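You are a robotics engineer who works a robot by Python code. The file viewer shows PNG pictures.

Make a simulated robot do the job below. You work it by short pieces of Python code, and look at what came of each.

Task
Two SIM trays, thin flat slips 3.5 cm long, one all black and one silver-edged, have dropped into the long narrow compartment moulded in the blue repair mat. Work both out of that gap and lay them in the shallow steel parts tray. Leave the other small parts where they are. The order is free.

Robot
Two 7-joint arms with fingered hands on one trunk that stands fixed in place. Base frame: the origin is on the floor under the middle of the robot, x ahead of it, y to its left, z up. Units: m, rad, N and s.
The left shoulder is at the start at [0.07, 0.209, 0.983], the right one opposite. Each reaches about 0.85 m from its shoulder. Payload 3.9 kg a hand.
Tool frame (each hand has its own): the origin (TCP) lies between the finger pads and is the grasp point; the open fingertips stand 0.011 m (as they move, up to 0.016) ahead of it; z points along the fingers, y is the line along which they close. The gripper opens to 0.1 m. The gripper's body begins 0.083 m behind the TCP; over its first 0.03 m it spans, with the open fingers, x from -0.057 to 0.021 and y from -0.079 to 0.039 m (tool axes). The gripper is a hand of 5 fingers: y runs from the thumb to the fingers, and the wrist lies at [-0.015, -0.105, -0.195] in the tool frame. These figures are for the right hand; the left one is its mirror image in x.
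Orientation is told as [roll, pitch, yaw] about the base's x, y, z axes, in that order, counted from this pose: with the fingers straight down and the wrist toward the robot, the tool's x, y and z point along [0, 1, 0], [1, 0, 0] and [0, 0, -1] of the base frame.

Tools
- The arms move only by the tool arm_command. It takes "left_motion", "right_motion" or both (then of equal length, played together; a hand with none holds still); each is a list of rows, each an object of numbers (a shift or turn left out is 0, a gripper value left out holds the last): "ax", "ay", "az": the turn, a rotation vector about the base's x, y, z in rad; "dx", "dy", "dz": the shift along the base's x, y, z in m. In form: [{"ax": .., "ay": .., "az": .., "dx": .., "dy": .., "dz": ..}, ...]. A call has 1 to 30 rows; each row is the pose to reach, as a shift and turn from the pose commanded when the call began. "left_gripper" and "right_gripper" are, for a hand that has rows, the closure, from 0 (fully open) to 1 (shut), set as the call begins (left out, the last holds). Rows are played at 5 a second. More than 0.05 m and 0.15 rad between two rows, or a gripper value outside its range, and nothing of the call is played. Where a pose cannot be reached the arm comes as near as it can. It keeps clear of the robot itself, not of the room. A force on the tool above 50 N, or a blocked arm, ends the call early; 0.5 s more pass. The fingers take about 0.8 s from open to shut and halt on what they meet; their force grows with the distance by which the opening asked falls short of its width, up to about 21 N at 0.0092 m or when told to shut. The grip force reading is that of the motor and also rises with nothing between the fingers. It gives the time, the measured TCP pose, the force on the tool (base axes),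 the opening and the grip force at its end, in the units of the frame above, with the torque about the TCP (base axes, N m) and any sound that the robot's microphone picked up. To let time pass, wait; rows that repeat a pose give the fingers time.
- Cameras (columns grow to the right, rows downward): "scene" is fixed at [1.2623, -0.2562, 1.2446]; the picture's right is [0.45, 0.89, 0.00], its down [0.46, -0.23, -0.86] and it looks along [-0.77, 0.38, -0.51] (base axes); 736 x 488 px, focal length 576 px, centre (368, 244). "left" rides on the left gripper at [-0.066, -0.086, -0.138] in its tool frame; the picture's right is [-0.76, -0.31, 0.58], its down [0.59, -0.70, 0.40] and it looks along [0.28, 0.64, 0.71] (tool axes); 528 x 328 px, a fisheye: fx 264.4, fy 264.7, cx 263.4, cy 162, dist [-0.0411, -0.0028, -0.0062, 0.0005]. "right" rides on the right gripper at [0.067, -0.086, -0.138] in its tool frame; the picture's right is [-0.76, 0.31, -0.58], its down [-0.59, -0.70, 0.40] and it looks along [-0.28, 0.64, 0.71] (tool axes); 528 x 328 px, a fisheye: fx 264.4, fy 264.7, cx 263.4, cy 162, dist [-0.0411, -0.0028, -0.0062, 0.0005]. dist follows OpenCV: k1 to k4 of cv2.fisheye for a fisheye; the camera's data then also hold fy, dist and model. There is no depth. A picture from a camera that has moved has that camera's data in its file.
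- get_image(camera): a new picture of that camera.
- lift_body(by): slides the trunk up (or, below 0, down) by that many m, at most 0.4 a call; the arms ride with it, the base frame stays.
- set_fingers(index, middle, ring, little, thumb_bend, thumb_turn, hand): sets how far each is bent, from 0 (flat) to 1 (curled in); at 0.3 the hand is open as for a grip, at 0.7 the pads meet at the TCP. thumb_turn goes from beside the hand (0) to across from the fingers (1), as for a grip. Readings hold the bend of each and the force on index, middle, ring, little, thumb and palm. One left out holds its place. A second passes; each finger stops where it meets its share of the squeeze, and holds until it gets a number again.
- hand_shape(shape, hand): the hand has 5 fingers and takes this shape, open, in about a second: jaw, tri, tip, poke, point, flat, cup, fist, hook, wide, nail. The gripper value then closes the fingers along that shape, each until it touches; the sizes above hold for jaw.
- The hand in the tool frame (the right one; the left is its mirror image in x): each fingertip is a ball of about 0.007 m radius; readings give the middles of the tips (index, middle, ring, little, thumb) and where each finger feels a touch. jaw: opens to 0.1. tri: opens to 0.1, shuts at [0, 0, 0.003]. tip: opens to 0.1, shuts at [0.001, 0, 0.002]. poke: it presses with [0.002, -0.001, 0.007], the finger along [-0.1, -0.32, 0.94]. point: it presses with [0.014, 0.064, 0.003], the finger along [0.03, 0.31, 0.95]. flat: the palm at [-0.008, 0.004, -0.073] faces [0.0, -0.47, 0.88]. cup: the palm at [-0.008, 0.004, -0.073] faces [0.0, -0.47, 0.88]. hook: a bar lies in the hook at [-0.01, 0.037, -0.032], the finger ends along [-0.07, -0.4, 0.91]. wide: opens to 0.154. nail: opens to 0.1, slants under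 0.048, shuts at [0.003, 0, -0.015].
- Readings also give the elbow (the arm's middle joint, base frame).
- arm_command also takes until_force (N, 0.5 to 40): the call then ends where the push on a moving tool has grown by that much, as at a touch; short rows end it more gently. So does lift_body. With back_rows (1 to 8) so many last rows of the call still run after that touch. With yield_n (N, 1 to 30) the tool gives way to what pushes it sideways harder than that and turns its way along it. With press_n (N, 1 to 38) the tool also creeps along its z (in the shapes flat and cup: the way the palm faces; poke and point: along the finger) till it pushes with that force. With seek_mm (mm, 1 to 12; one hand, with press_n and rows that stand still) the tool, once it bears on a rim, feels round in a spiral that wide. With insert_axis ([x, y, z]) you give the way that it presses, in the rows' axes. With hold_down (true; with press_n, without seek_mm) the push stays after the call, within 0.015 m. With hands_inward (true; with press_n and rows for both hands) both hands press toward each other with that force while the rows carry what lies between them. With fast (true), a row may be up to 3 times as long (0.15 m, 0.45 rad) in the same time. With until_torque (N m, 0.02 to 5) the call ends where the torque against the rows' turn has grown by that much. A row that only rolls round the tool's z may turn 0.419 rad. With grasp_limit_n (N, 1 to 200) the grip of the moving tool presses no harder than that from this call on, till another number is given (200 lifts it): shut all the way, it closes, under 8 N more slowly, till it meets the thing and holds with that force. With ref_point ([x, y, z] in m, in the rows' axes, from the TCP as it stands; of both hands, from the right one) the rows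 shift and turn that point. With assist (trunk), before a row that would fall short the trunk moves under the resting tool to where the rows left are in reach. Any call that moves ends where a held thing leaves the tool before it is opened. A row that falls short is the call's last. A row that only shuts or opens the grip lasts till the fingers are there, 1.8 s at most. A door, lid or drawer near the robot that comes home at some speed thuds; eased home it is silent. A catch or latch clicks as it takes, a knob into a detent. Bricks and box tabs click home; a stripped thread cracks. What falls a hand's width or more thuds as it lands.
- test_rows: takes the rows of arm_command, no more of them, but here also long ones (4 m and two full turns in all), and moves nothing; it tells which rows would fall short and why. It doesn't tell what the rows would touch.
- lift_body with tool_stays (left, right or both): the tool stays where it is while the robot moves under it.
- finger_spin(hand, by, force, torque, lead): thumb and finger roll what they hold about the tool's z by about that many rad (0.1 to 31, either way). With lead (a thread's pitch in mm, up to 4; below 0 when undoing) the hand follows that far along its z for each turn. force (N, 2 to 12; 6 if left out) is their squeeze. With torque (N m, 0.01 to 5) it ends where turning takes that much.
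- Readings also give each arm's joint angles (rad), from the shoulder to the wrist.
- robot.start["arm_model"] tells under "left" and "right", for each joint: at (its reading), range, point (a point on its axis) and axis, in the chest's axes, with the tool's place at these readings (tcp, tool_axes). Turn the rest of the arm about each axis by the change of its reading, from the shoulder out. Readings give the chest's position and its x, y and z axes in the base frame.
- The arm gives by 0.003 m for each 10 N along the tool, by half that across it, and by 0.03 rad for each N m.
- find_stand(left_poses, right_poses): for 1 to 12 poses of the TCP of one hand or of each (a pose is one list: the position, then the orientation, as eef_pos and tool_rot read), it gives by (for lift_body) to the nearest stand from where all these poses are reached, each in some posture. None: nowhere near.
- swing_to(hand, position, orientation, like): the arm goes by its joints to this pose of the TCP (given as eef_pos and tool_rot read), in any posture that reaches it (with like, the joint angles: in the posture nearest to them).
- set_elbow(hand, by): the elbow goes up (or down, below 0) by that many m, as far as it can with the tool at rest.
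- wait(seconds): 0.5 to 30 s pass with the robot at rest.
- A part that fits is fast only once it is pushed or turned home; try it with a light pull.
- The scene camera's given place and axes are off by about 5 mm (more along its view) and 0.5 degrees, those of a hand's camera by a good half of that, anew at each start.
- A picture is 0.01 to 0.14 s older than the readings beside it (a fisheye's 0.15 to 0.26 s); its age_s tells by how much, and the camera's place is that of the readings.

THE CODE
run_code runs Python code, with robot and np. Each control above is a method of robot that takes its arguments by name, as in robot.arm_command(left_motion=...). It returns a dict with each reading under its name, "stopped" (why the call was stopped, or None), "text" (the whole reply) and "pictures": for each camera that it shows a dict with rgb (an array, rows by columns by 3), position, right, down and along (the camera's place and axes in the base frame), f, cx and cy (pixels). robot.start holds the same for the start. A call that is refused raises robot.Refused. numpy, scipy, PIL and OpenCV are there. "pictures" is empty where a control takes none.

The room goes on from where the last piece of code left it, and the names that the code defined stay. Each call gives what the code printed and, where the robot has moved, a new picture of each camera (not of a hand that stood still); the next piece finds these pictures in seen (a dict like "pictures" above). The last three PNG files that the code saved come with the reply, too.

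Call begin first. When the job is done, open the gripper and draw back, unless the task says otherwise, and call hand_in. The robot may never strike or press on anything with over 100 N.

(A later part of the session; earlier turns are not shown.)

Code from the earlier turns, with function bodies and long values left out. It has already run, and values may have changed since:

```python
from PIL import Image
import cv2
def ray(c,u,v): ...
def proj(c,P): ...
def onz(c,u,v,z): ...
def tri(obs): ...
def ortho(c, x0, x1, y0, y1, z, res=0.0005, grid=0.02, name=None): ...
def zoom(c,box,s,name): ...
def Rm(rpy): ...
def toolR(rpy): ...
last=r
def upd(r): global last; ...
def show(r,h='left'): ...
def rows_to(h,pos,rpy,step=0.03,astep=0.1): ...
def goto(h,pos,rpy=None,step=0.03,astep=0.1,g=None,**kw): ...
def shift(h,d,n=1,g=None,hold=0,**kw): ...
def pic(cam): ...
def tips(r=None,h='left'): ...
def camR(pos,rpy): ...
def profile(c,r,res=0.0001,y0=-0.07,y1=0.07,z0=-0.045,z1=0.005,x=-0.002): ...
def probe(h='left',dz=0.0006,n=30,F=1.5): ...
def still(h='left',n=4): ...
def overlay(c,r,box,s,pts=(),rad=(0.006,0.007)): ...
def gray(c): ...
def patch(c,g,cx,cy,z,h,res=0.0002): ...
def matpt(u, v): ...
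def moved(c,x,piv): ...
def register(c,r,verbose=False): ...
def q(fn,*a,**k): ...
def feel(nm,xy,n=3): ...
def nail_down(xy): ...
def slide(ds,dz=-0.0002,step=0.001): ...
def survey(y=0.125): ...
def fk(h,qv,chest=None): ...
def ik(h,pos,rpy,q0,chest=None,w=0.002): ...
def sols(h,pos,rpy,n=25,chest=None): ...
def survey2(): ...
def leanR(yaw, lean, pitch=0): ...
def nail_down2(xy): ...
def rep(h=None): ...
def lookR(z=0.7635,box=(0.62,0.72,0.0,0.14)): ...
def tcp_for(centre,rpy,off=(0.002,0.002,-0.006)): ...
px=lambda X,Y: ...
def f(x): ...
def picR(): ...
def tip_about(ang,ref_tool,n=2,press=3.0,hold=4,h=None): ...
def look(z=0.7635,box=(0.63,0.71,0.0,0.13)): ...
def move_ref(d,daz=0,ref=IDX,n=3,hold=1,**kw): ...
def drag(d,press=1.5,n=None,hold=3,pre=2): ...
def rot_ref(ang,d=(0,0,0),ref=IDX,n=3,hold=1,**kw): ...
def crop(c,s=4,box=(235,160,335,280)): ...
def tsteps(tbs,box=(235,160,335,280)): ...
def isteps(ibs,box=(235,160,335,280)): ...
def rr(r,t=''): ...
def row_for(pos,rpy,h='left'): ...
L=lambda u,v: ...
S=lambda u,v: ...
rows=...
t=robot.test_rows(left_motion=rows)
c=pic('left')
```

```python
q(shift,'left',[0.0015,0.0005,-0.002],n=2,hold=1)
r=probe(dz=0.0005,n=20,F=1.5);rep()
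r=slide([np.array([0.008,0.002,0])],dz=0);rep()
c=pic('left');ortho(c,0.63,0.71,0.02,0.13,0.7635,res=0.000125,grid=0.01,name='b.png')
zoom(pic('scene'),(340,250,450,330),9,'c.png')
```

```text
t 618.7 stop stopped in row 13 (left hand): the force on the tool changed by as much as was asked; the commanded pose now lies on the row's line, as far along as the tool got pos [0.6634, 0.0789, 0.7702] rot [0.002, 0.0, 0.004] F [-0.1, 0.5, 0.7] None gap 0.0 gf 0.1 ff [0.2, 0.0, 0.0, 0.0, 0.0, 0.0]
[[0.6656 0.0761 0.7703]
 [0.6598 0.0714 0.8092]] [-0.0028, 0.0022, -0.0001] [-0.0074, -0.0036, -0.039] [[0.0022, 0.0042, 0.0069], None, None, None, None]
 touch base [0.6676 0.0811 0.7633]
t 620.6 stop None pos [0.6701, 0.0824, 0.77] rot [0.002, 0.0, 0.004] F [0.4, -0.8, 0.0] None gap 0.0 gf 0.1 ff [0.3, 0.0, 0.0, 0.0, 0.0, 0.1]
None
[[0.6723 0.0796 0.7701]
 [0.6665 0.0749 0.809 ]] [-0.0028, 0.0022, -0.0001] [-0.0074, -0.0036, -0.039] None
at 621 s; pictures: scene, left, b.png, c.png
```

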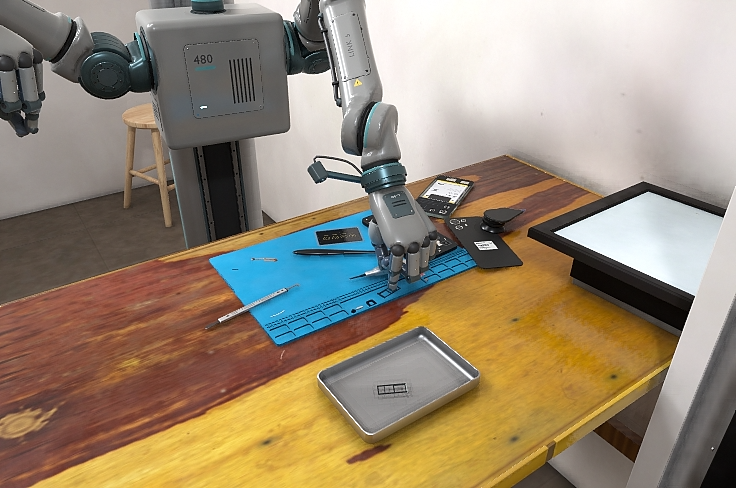

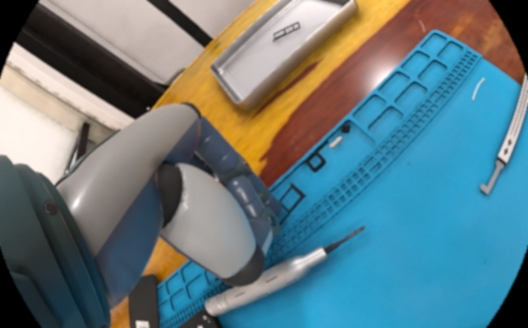

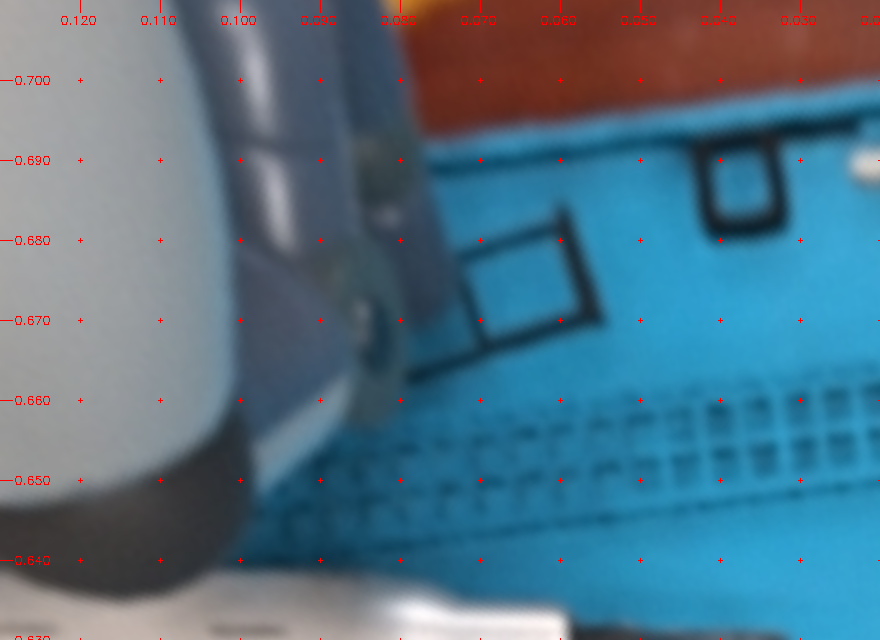

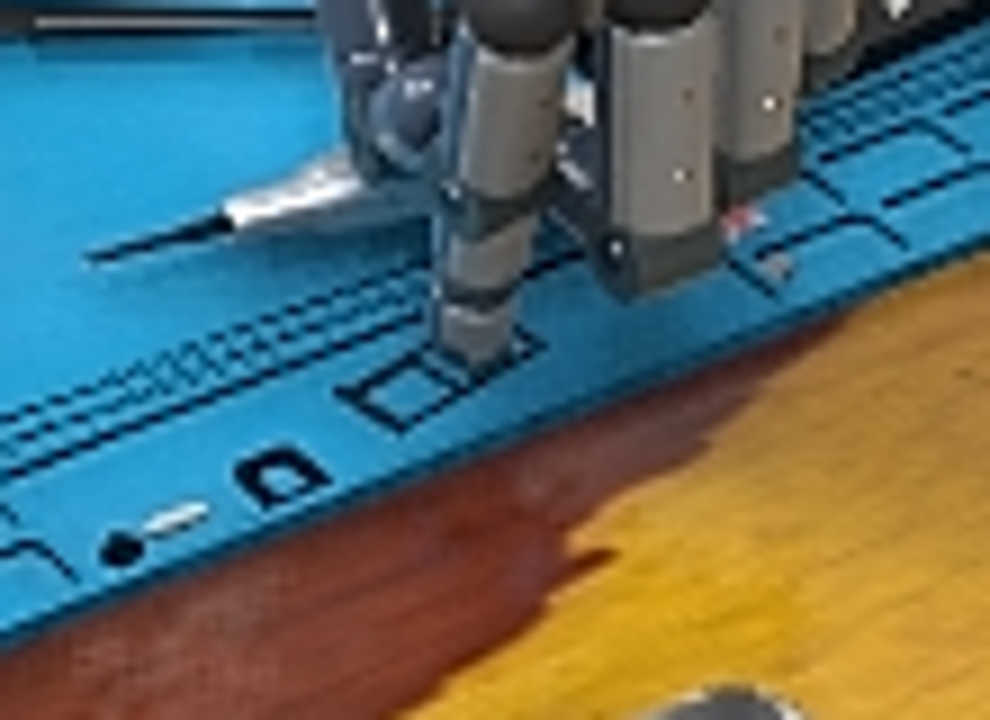

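```python
r=slide([np.array([0.0045,0.0,0])],dz=0);rep()
c=pic('left');ortho(c,0.63,0.71,0.02,0.13,0.7635,res=0.000125,grid=0.01,name='b.png')
zoom(pic('scene'),(340,250,450,330),9,'c.png')
```

```text
t 621.8 stop None pos [0.6751, 0.0826, 0.7699] rot [0.002, -0.002, 0.004] F [0.0, 0.6, -0.5] None gap 0.0 gf 0.0 ff [0.1, 0.1, 0.0, 0.0, 0.0, 0.1]
None
[[0.6773 0.0798 0.77  ]
 [0.6715 0.0751 0.8089]] [-0.0028, 0.0022, -0.0001] [-0.0074, -0.0036, -0.039] None
at 622 s; pictures: scene, left, b.png, c.png
```

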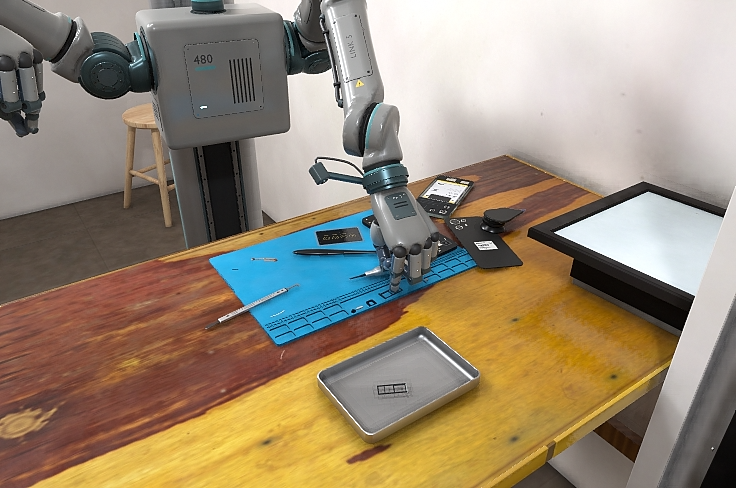

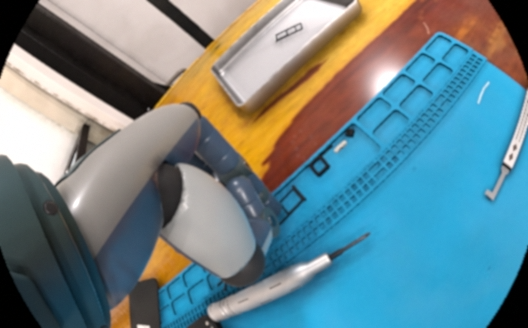

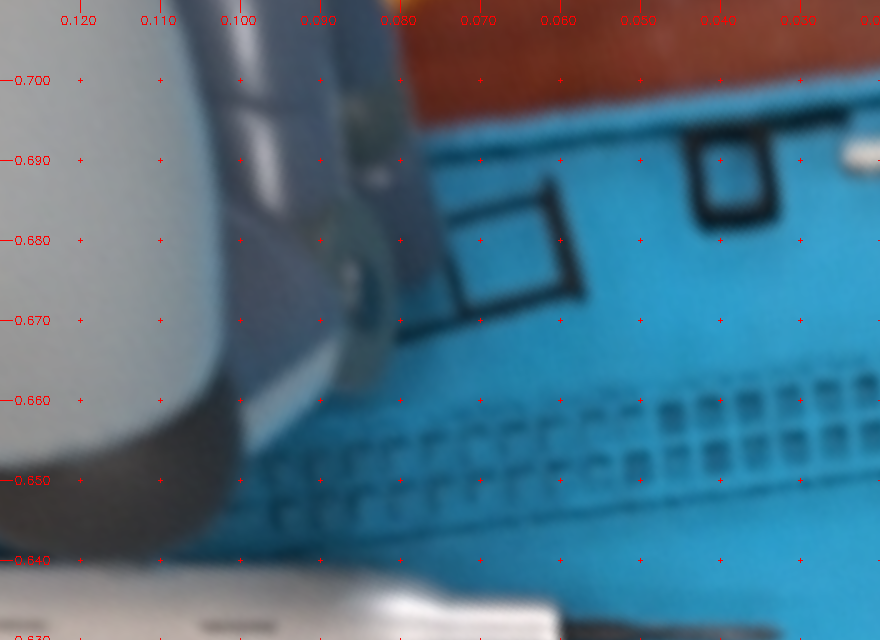

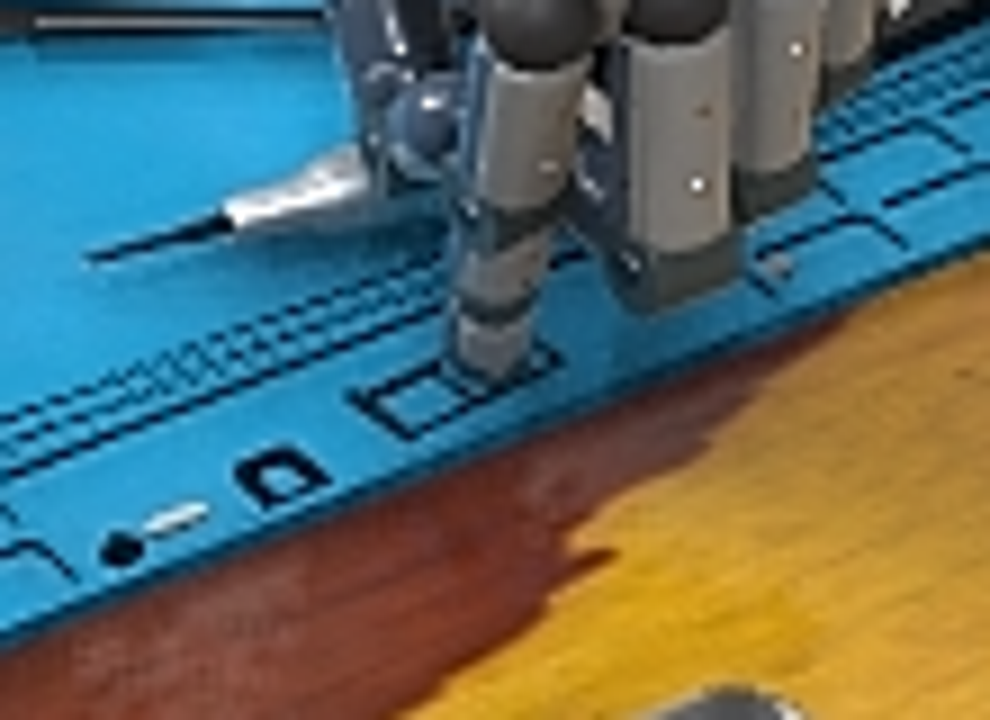

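```python
q(shift,'left',[-0.001,0,0.003],n=2)
q(shift,'left',[0,0,0.035],n=4)
q(goto,'left',[0.675,0.075,0.82],[0,0,-0.8],step=0.015,astep=0.08)
q(goto,'left',[0.675,0.075,0.81],[0,0.06,-1.31],step=0.015,astep=0.08)
r=upd(robot.hand_shape(shape='tip',hand='left'))
r=upd(robot.arm_command(left_motion=[{}]*3,left_gripper=0.8,grasp_limit_n=8))
r=upd(robot.set_fingers(thumb_bend=0.49,hand='left'))
goto('left',[0.675,0.073,0.787],[0,0.06,-1.31],step=0.006);still('left',3);rep();print(last['left_joint angles'],last['left_bend'])
c=look(box=(0.64,0.71,0.02,0.13))
```

```text
t 634.3 stop None pos [0.6746, 0.0744, 0.7876] rot [-0.001, 0.062, -1.314] F [-1.0, 0.0, 0.1] None gap 0.0364 gf 0.0 ff [0.0, 0.0, 0.0, 0.0, 0.0, 0.0]
t 635.0 stop None pos [0.6749, 0.074, 0.7875] rot [-0.001, 0.062, -1.314] F [0.4, 0.0, 0.1] [-0.04, -0.09, 0.31] gap 0.0364 gf 0.0 ff [0.0, 0.0, 0.0, 0.0, 0.1, 0.0]
[[0.6786 0.0575 0.7821]
 [0.6681 0.1071 0.7861]] [-0.0006, 0.0172, 0.0043] [0.0018, -0.0336, 0.0035] None
[1.824, 0.305, 0.997, 0.817, -0.171, -1.272, -0.745] [0.6, 0.91, 0.94, 0.96, 0.48, 1.0]
at 635 s; pictures: scene, left, a.png, b.png, c.png
```

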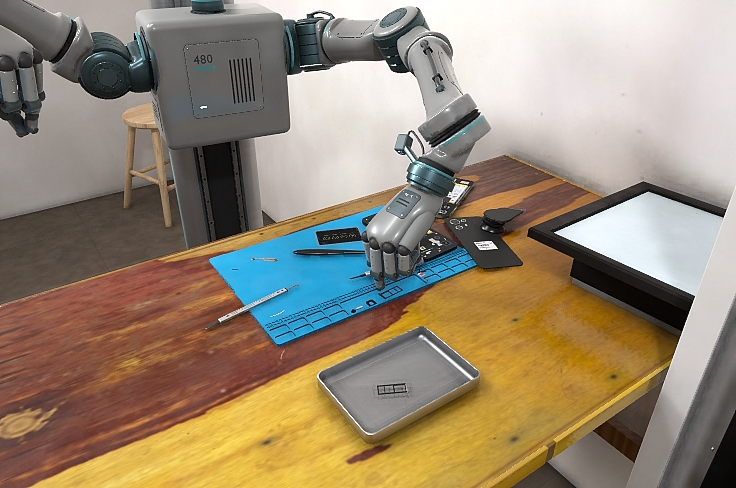

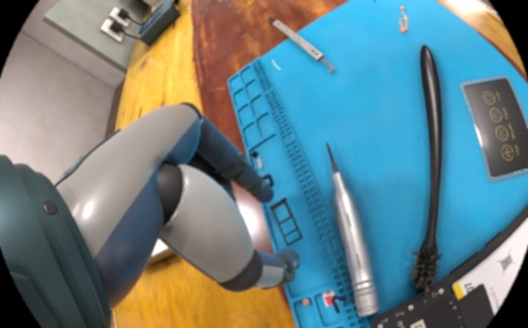

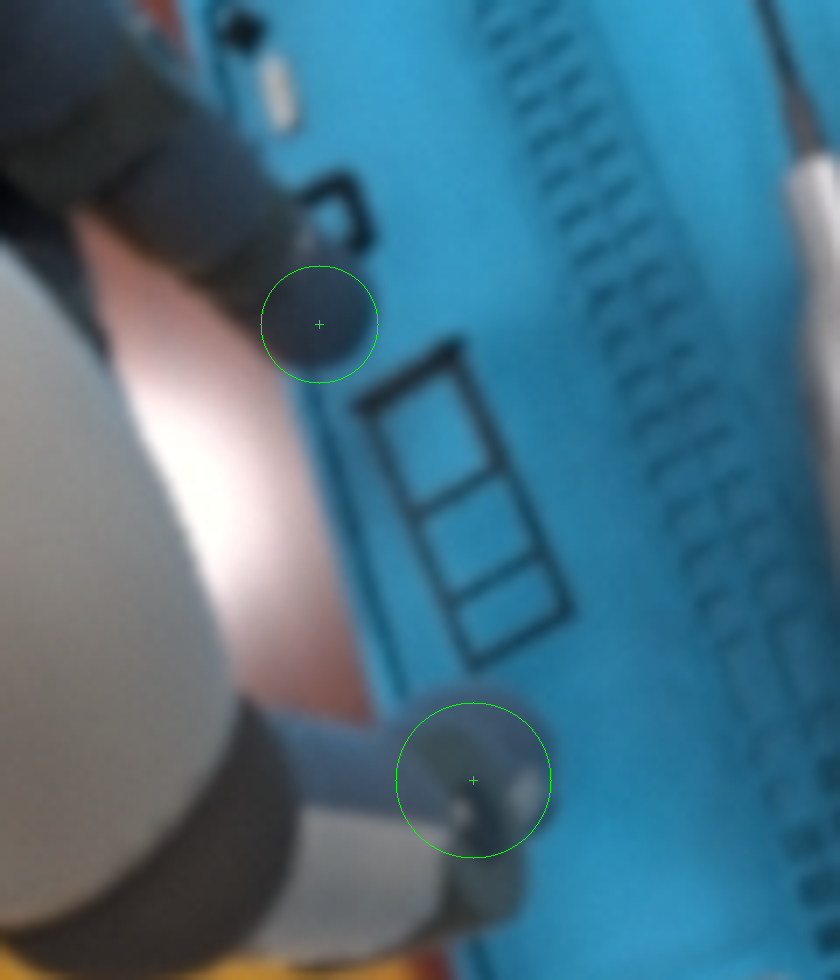

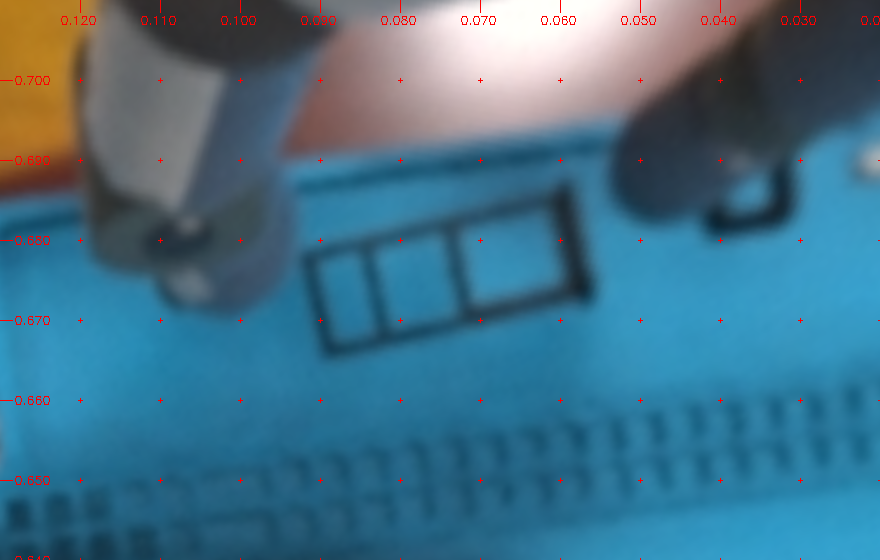

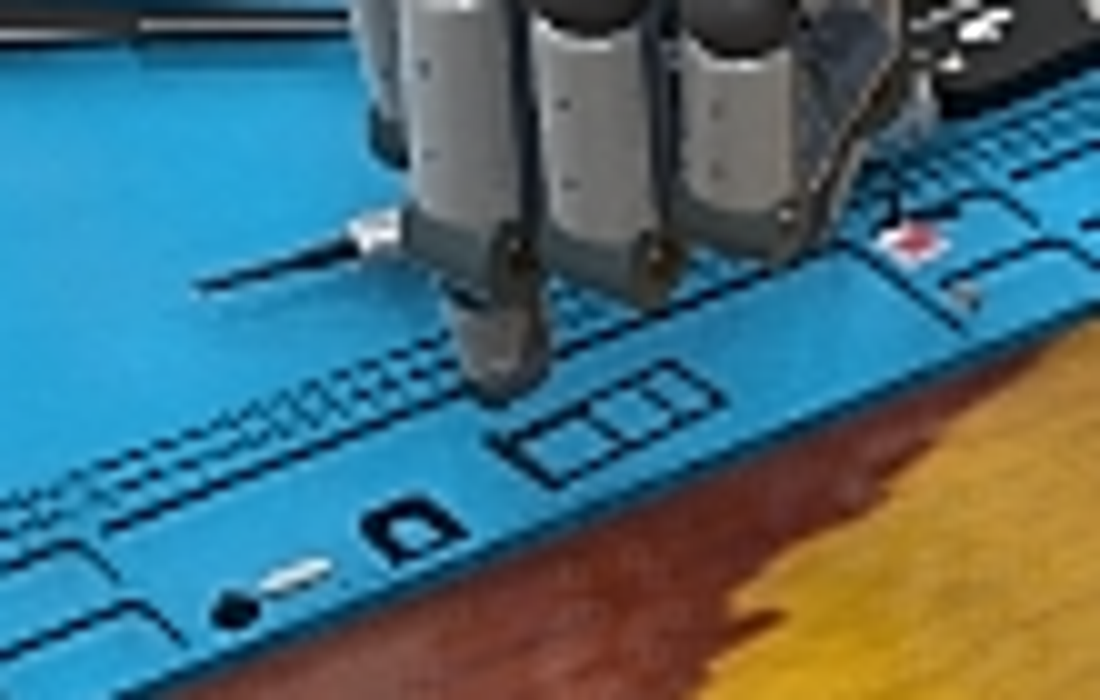

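```python
TY=np.array([0.227,-0.974,0])
RP=[0,0.065,-1.342]
off=np.array([-0.0007,0.0169,0.0038])
def tcp_at(p): return np.array(p)-toolR(RP)@off
goto('left',tcp_at([0.6793,0.0572,0.777]),RP,step=0.002);still('left',3);rep()
print(np.array(last['left_eef_pos'])+toolR(last['left_tool_rot'])@off)
c=look(box=(0.64,0.71,0.02,0.13))
```

```text
t 636.0 stop None pos [0.676, 0.0727, 0.7811] rot [0.001, 0.061, -1.337] F [-0.1, -0.7, -0.2] None gap 0.0364 gf 0.1 ff [0.1, 0.0, 0.0, 0.0, 0.0, 0.0]
t 636.7 stop None pos [0.676, 0.0725, 0.781] rot [0.001, 0.061, -1.337] F [0.0, -0.3, -0.4] [-0.03, -0.13, 0.34] gap 0.0364 gf 0.1 ff [0.0, 0.0, 0.0, 0.1, 0.0, 0.0]
[[0.6793 0.0559 0.7757]
 [0.6699 0.1058 0.7796]] [-0.0006, 0.0172, 0.0043] [0.0018, -0.0336, 0.0035] None
[0.67917704 0.05615447 0.77617611]
at 637 s; pictures: scene, left, a.png, b.png, c.png
```

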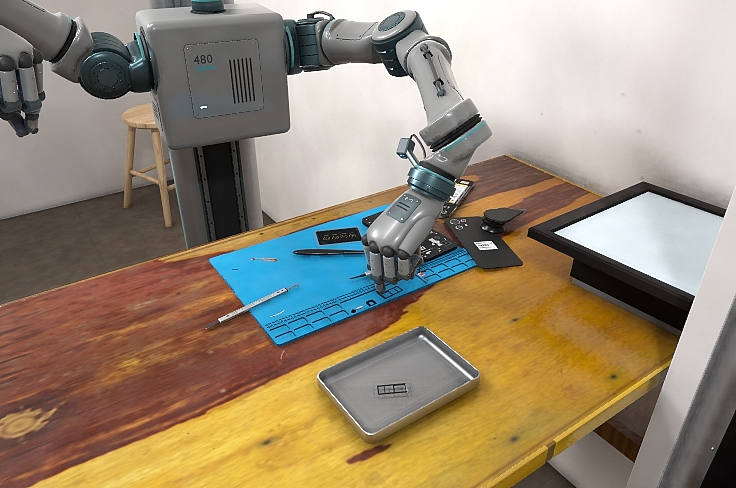

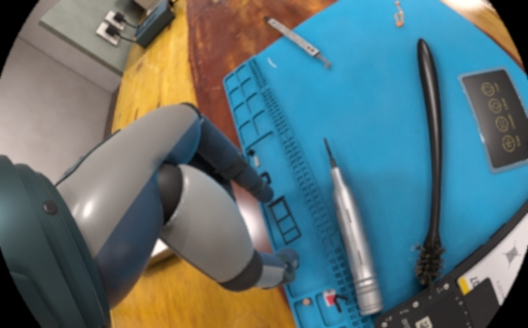

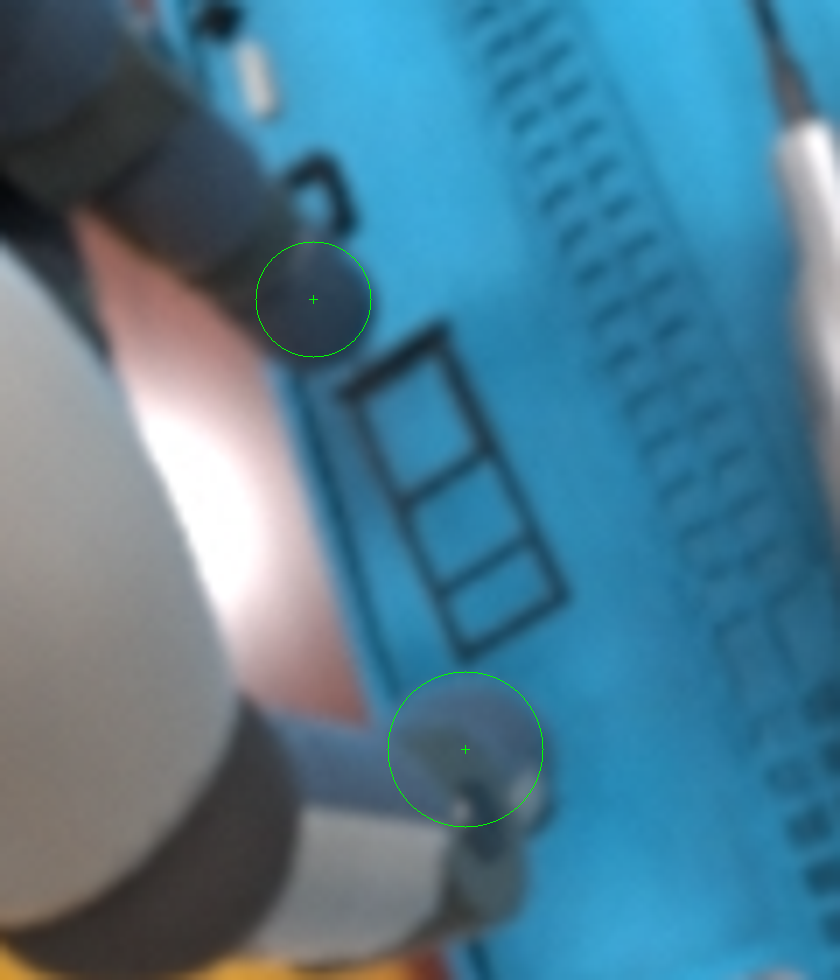

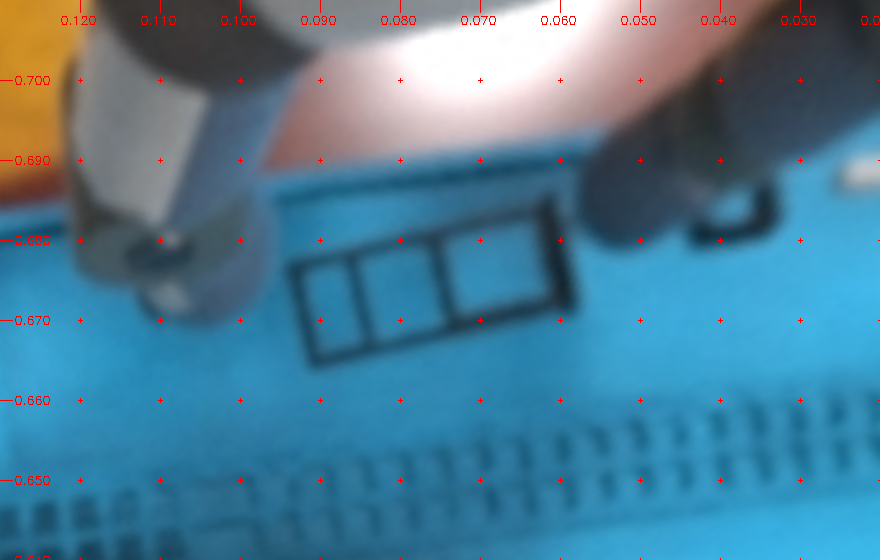

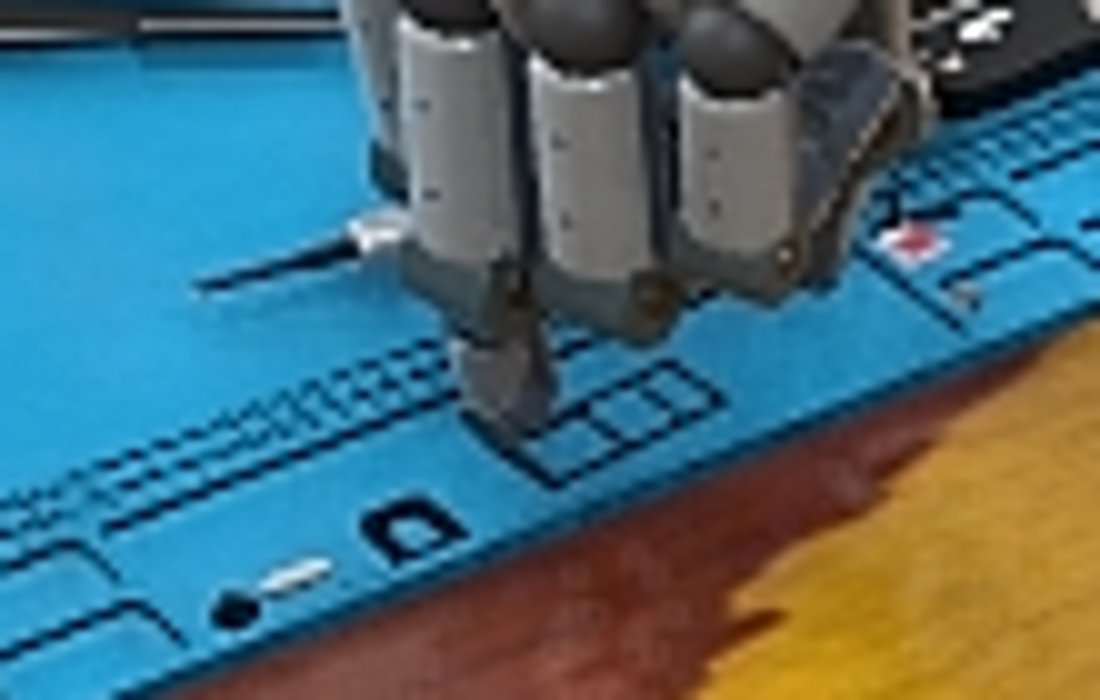

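```python
r=still('left',3)
print(r['pictures'].keys())
c=r['pictures'].get('left') or pic('left')
R=toolR(r['left_tool_rot']);p=np.array(r['left_eef_pos'])
print('mount',R.T@(np.array(c['position'])-p),R.T@np.array(c['along']),R.T@np.array(c['right']))
def rel(c,r,name='b.png',z=0.764):
    R=toolR(r['left_tool_rot']);p=np.array(r['left_eef_pos'])
    box=(0.66,0.70,0.04,0.11);res=0.00006
    o=ortho(c,*box,z,res=res,grid=0.01).copy()
    for P in [p+R@off,p+R@np.array(r['left_fingertips'][4])]:
        cv2.drawMarker(o,(int((box[3]-P[1])/res),int((box[1]-P[0])/res)),(0,255,0),cv2.MARKER_CROSS,25,1)
    Image.fromarray(o).save(name)
rel(c,r)
```

```text
t 637.4 stop None pos [0.676, 0.0725, 0.781] rot [0.001, 0.061, -1.337] F [0.1, 0.7, 0.0] [0.02, -0.15, 0.19] gap 0.0364 gf 0.0 ff [0.0, 0.0, 0.0, 0.0, 0.0, 0.0]
dict_keys([])
mount [-0.06529025 -0.08780771 -0.13836965] [0.28029411 0.64222392 0.71335555] [-0.75824803 -0.3075183   0.57485963]
at 637 s; pictures: scene, b.png
```

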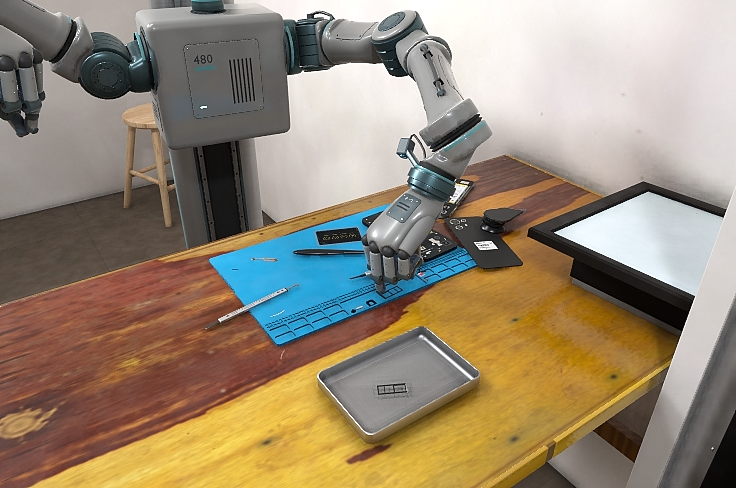

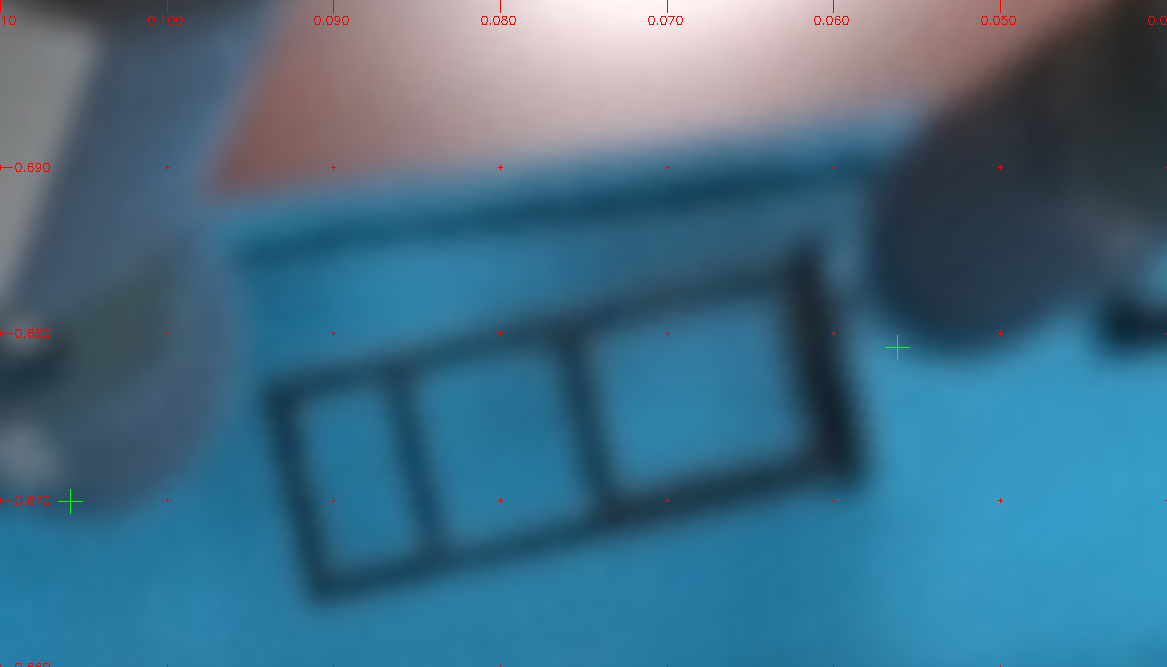

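```python
q(shift,'left',[-0.0005,0.0008,-0.002],n=2,hold=2)
r=probe(dz=0.0004,n=18,F=1.3);rep()
r=still('left',3);rep()
c=look(box=(0.64,0.71,0.02,0.13))
```

```text
t 642.2 stop stopped in row 17 (left hand): the force on the tool changed by as much as was asked; the commanded pose now lies on the row's line, as far along as the tool got pos [0.6751, 0.074, 0.7756] rot [0.001, 0.061, -1.337] F [-0.9, -0.6, 1.5] None gap 0.0365 gf 0.3 ff [0.9, 0.1, 0.1, 0.1, 0.0, 0.0]
[[0.6784 0.0574 0.7703]
 [0.669  0.1073 0.7742]] [-0.0006, 0.0172, 0.0043] [0.0018, -0.0336, 0.0035] [[0.0001, 0.017, 0.0093], None, None, None, None]
 touch base [0.679  0.0581 0.7653]
t 642.8 stop None pos [0.6752, 0.0739, 0.7756] rot [0.001, 0.061, -1.337] F [-0.4, -0.5, 1.1] [-0.35, -0.37, 0.9] gap 0.0365 gf 1.0 ff [0.9, 0.1, 0.1, 0.1, 0.1, 0.1]
[[0.6785 0.0573 0.7703]
 [0.6691 0.1072 0.7742]] [-0.0006, 0.0172, 0.0043] [0.0018, -0.0336, 0.0035] [[-0.0002, 0.0172, 0.0096], None, None, None, None]
 touch base [0.6789 0.0577 0.765 ]
at 643 s; pictures: scene, left, a.png, b.png, c.png
```

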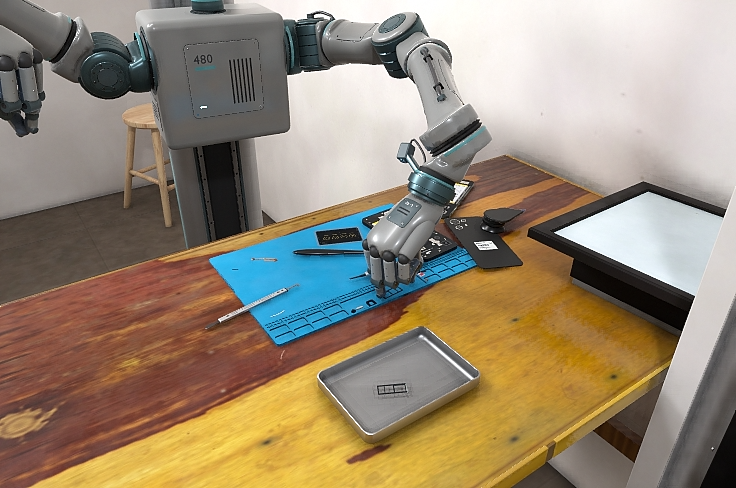

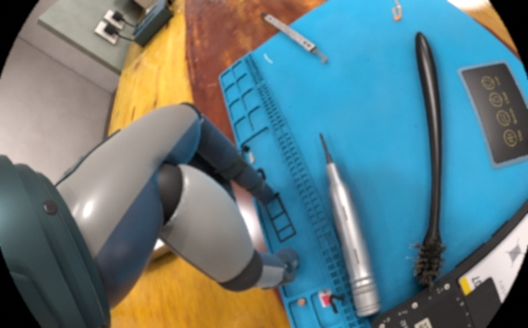

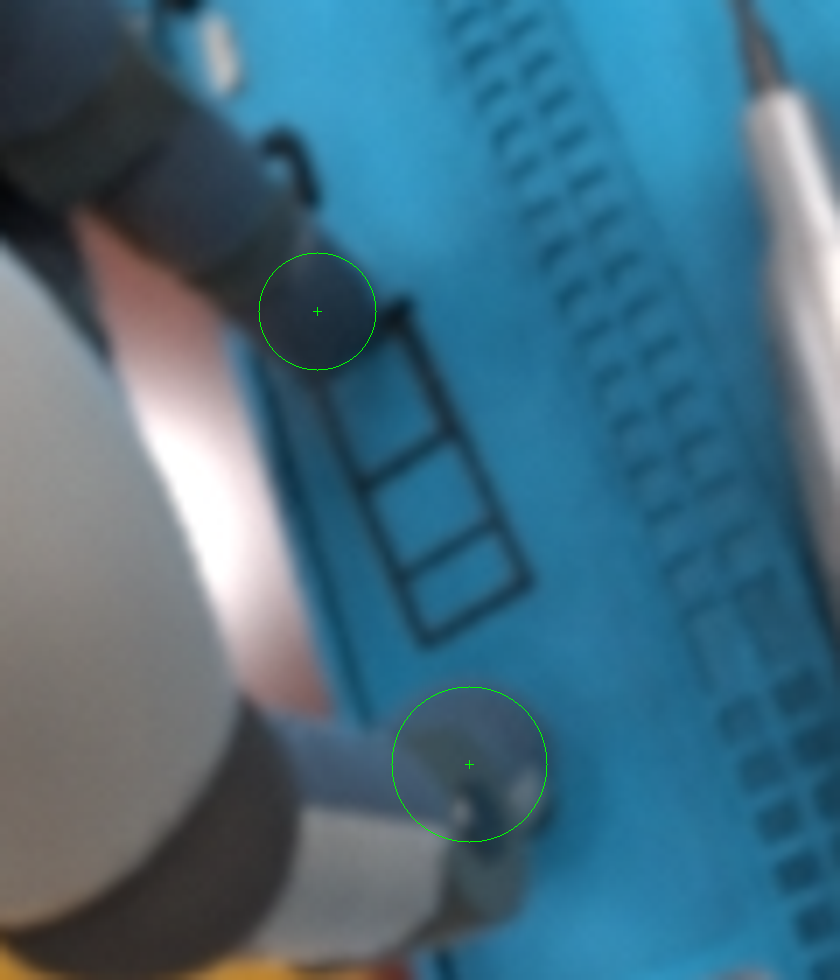

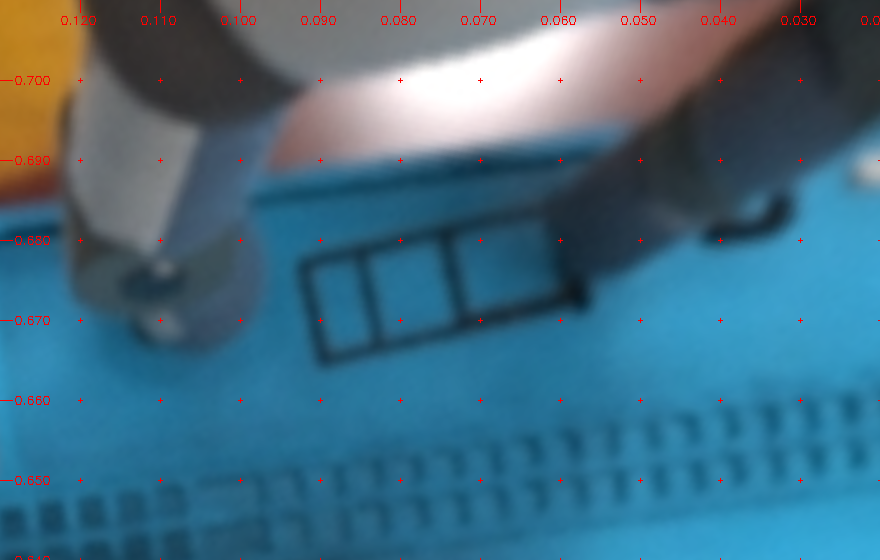

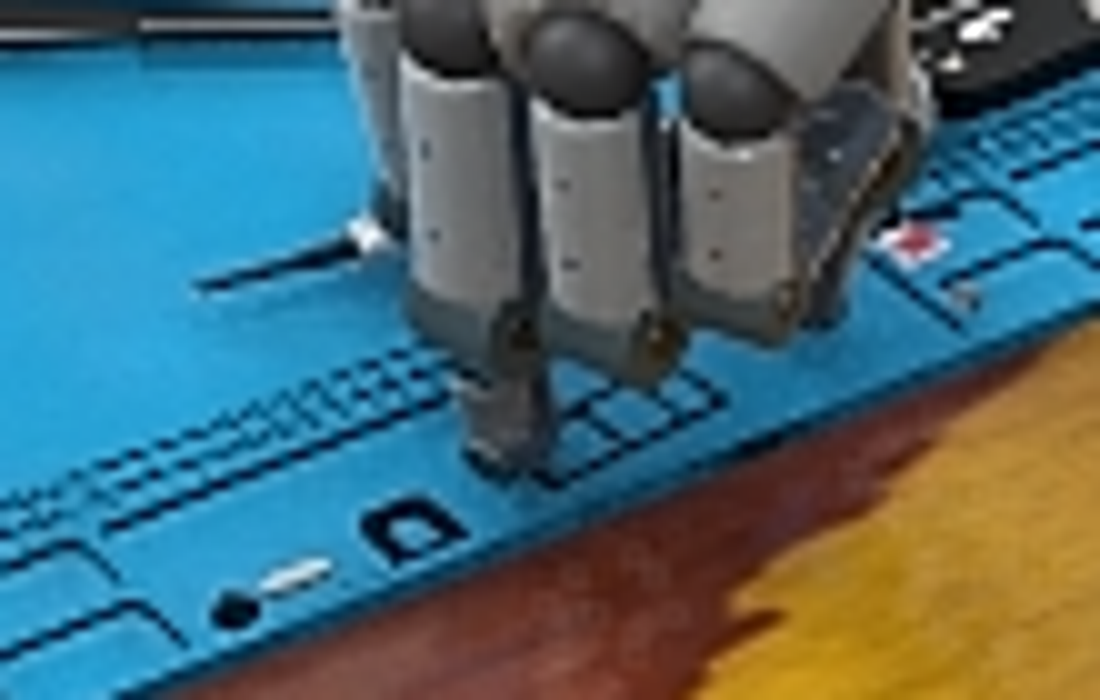

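```python
def dsteps(n,d=0.0005):
    ims=[]
    for i in range(n):
        drag(d,pre=0)
        ims.append(crop(pic('left'),s=5))
    Image.fromarray(np.hstack(ims)).save('d.png')
    zoom(pic('scene'),(330,250,440,320),10,'c.png')
dsteps(2)
```

```text
t 644.2 stop None pos [0.6751, 0.0738, 0.7752] rot [-0.002, 0.058, -1.338] F [-0.1, 0.0, 1.3] [0.22, 0.03, 1.23] gap 0.0365 gf 0.4 ff [1.4, 0.0, 0.0, 0.0, 0.1, 0.1]
[[0.6784 0.0572 0.7699]
 [0.6691 0.107  0.7737]] [-0.0006, 0.0172, 0.0043] [0.0018, -0.0336, 0.0035] [[-0.0002, 0.0168, 0.0088], None, None, None, None]
 touch base [0.6786 0.0579 0.7654]
t 645.6 stop None pos [0.6756, 0.0741, 0.7733] rot [-0.002, 0.058, -1.338] F [-0.1, -0.5, 1.4] [0.56, 0.0, 1.67] gap 0.036 gf 1.0 ff [1.6, 0.0, 0.1, 0.0, 0.1, 0.0]
[[0.6789 0.0575 0.768 ]
 [0.6696 0.1073 0.7718]] [-0.0006, 0.0172, 0.0043] [0.0018, -0.0336, 0.0035] [[0.0001, 0.0151, 0.0088], None, None, None, None]
 touch base [0.679  0.0599 0.7636]
at 646 s; pictures: scene, d.png, c.png
```

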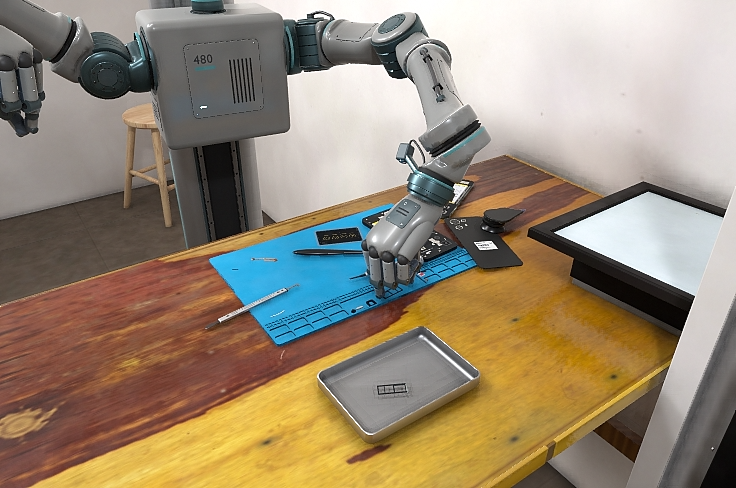

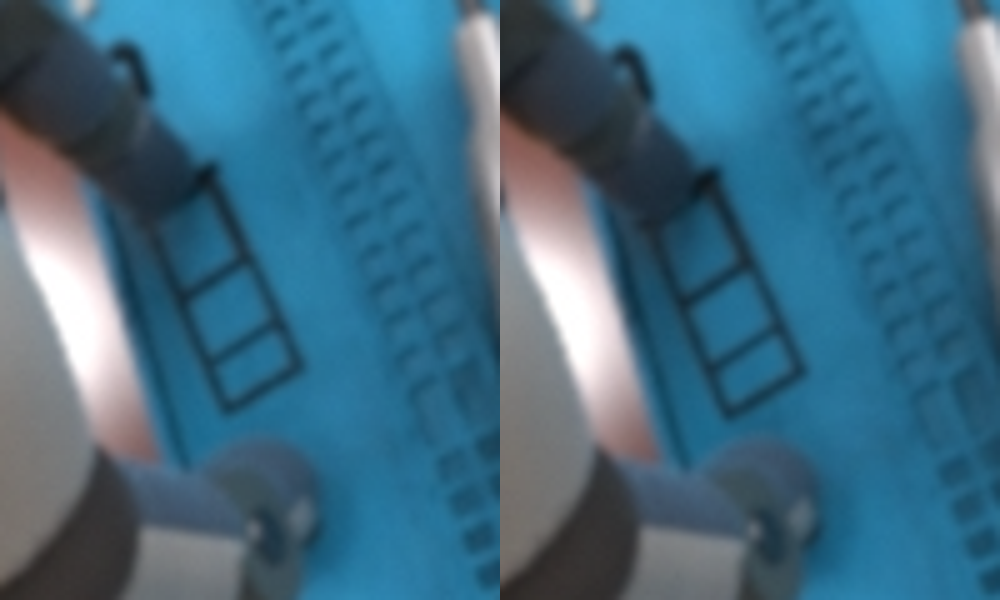

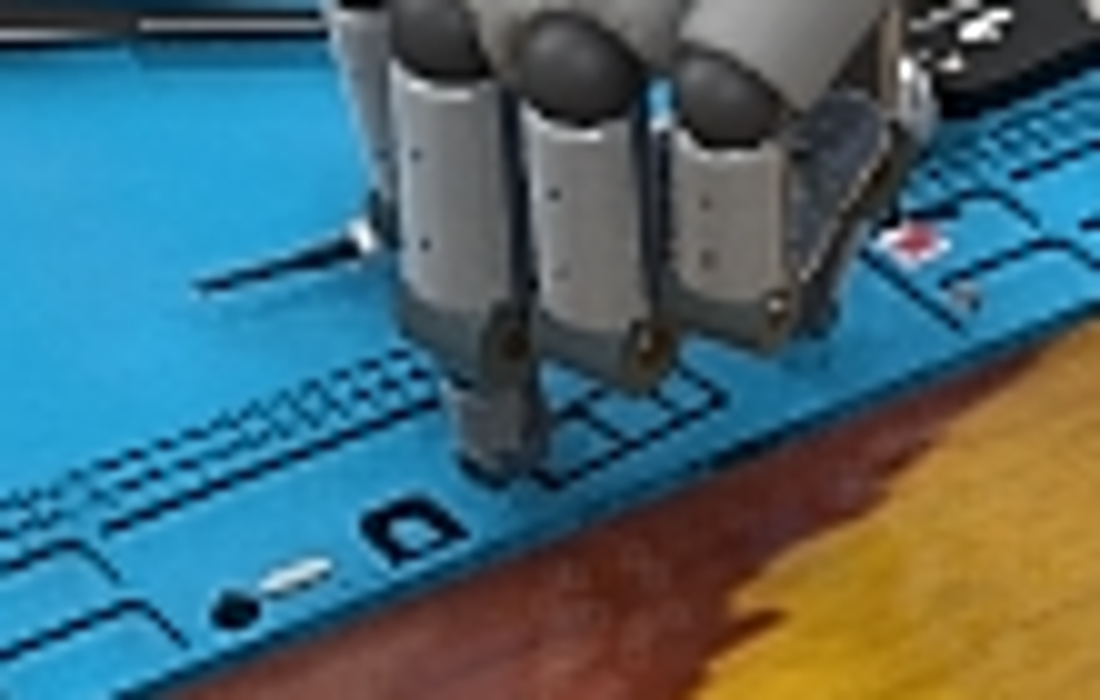

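```python
dsteps(1)
```

```text
t 647.0 stop None pos [0.6754, 0.074, 0.7732] rot [-0.002, 0.058, -1.338] F [0.3, 0.0, 1.4] [0.2, -0.25, 1.29] gap 0.0363 gf 1.0 ff [1.5, 0.0, 0.0, 0.1, 0.0, 0.1]
[[0.6787 0.0574 0.7679]
 [0.6694 0.1072 0.7717]] [-0.0006, 0.0172, 0.0043] [0.0018, -0.0336, 0.0035] [[-0.0003, 0.0142, 0.0096], None, None, None, None]
 touch base [0.6782 0.0607 0.7628]
at 647 s; pictures: scene, d.png, c.png
```

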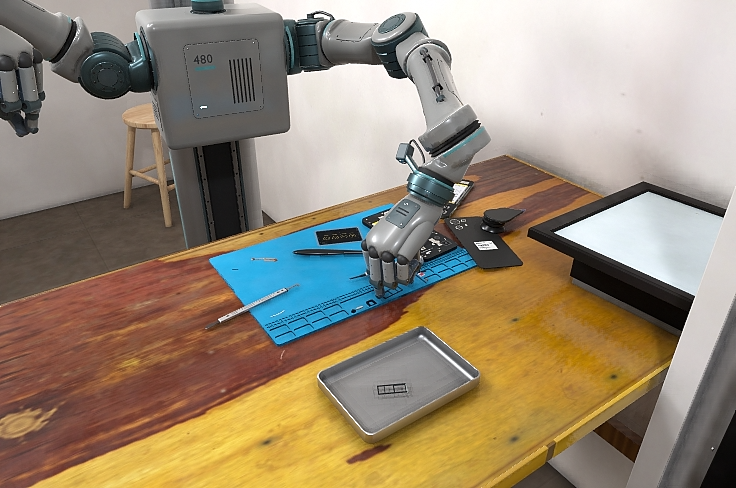

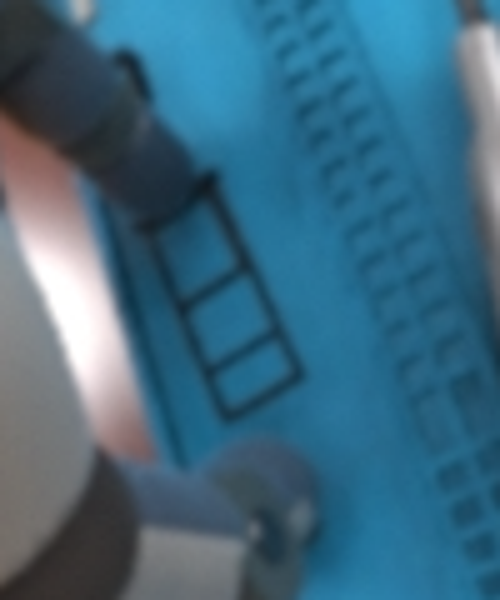

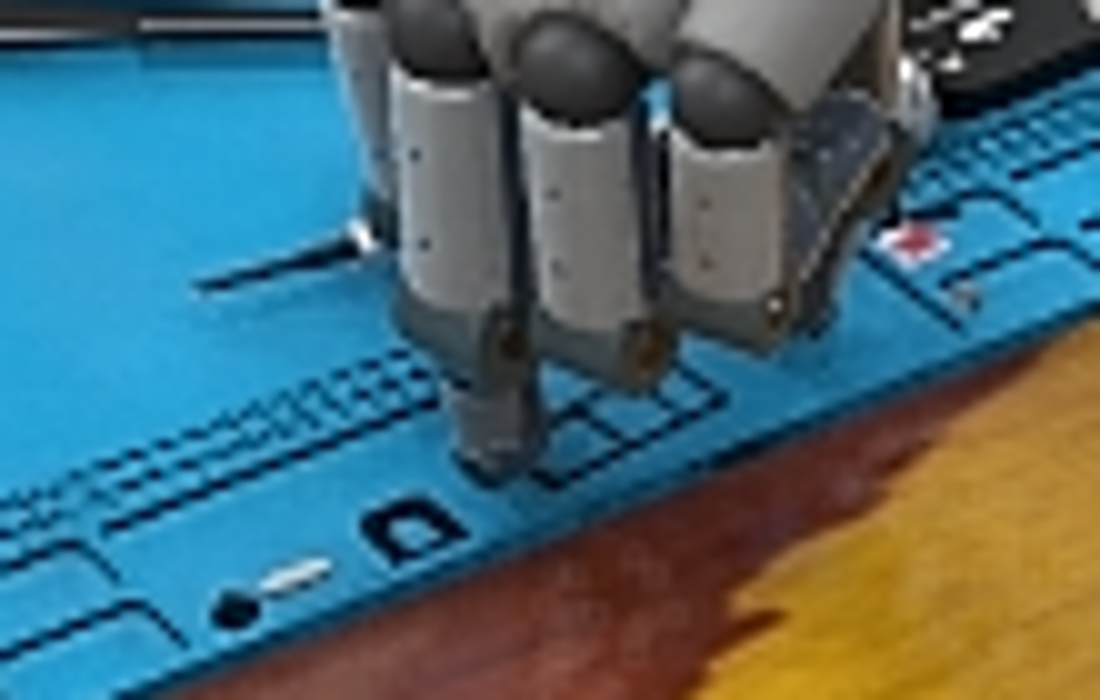

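```python
q(shift,'left',[0,0,0.003],n=2)
q(shift,'left',-TY*0.0016,n=2,hold=2)
r=probe(dz=0.0004,n=18,F=1.3);rep()
r=upd(robot.arm_command(left_motion=[{}]*3,press_n=1.5));show(r);rep()
ims=[crop(pic('left'),s=5)]
d=TY*0.001
r=upd(robot.arm_command(left_motion=[dict(dx=d[0],dy=d[1])]*3,press_n=1.5));show(r);rep()
ims.append(crop(pic('left'),s=5))
q(robot.wait,seconds=0.5);ims.append(crop(pic('left'),s=5))
Image.fromarray(np.hstack(ims)).save('d.png')
zoom(pic('scene'),(330,250,440,320),10,'c.png')
```

```text
t 651.1 stop stopped in row 9 (left hand): the force on the tool changed by as much as was asked; the commanded pose now lies on the row's line, as far along as the tool got pos [0.6754, 0.0745, 0.7754] rot [-0.003, 0.06, -1.338] F [0.1, -0.1, 0.6] None gap 0.0363 gf 0.6 ff [0.8, 0.0, 0.0, 0.0, 0.0, 0.0]
[[0.6787 0.0579 0.7701]
 [0.6694 0.1078 0.7739]] [-0.0006, 0.0172, 0.0043] [0.0018, -0.0336, 0.0035] [[-0.0003, 0.0167, 0.0105], None, None, None, None]
 touch base [0.6788 0.0588 0.7639]
t 651.9 stop None pos [0.6757, 0.0747, 0.7743] rot [-0.003, 0.059, -1.338] F [0.1, -0.1, 1.8] [0.03, -0.08, 1.14] gap 0.0364 gf 0.0 ff [1.5, 0.1, 0.1, 0.1, 0.0, 0.1]
[[0.679  0.0581 0.769 ]
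 [0.6697 0.108  0.7728]] [-0.0006, 0.0172, 0.0043] [0.0018, -0.0336, 0.0035] [[0.0001, 0.0165, 0.0089], None, None, None, None]
 touch base [0.6795 0.0592 0.7644]
t 652.6 stop None pos [0.6757, 0.0729, 0.7743] rot [-0.001, 0.062, -1.339] F [-0.3, 0.4, 2.0] [-0.37, 0.12, 1.22] gap 0.036 gf 0.6 ff [1.1, 0.1, 0.1, 0.1, 0.0, 0.1]
[[0.679  0.0563 0.7689]
 [0.6697 0.1062 0.7729]] [-0.0006, 0.0172, 0.0043] [0.0018, -0.0336, 0.0035] [[-0.0002, 0.0156, 0.0094], None, None, None, None]
 touch base [0.6789 0.0583 0.764 ]
at 653 s; pictures: scene, d.png, c.png
```

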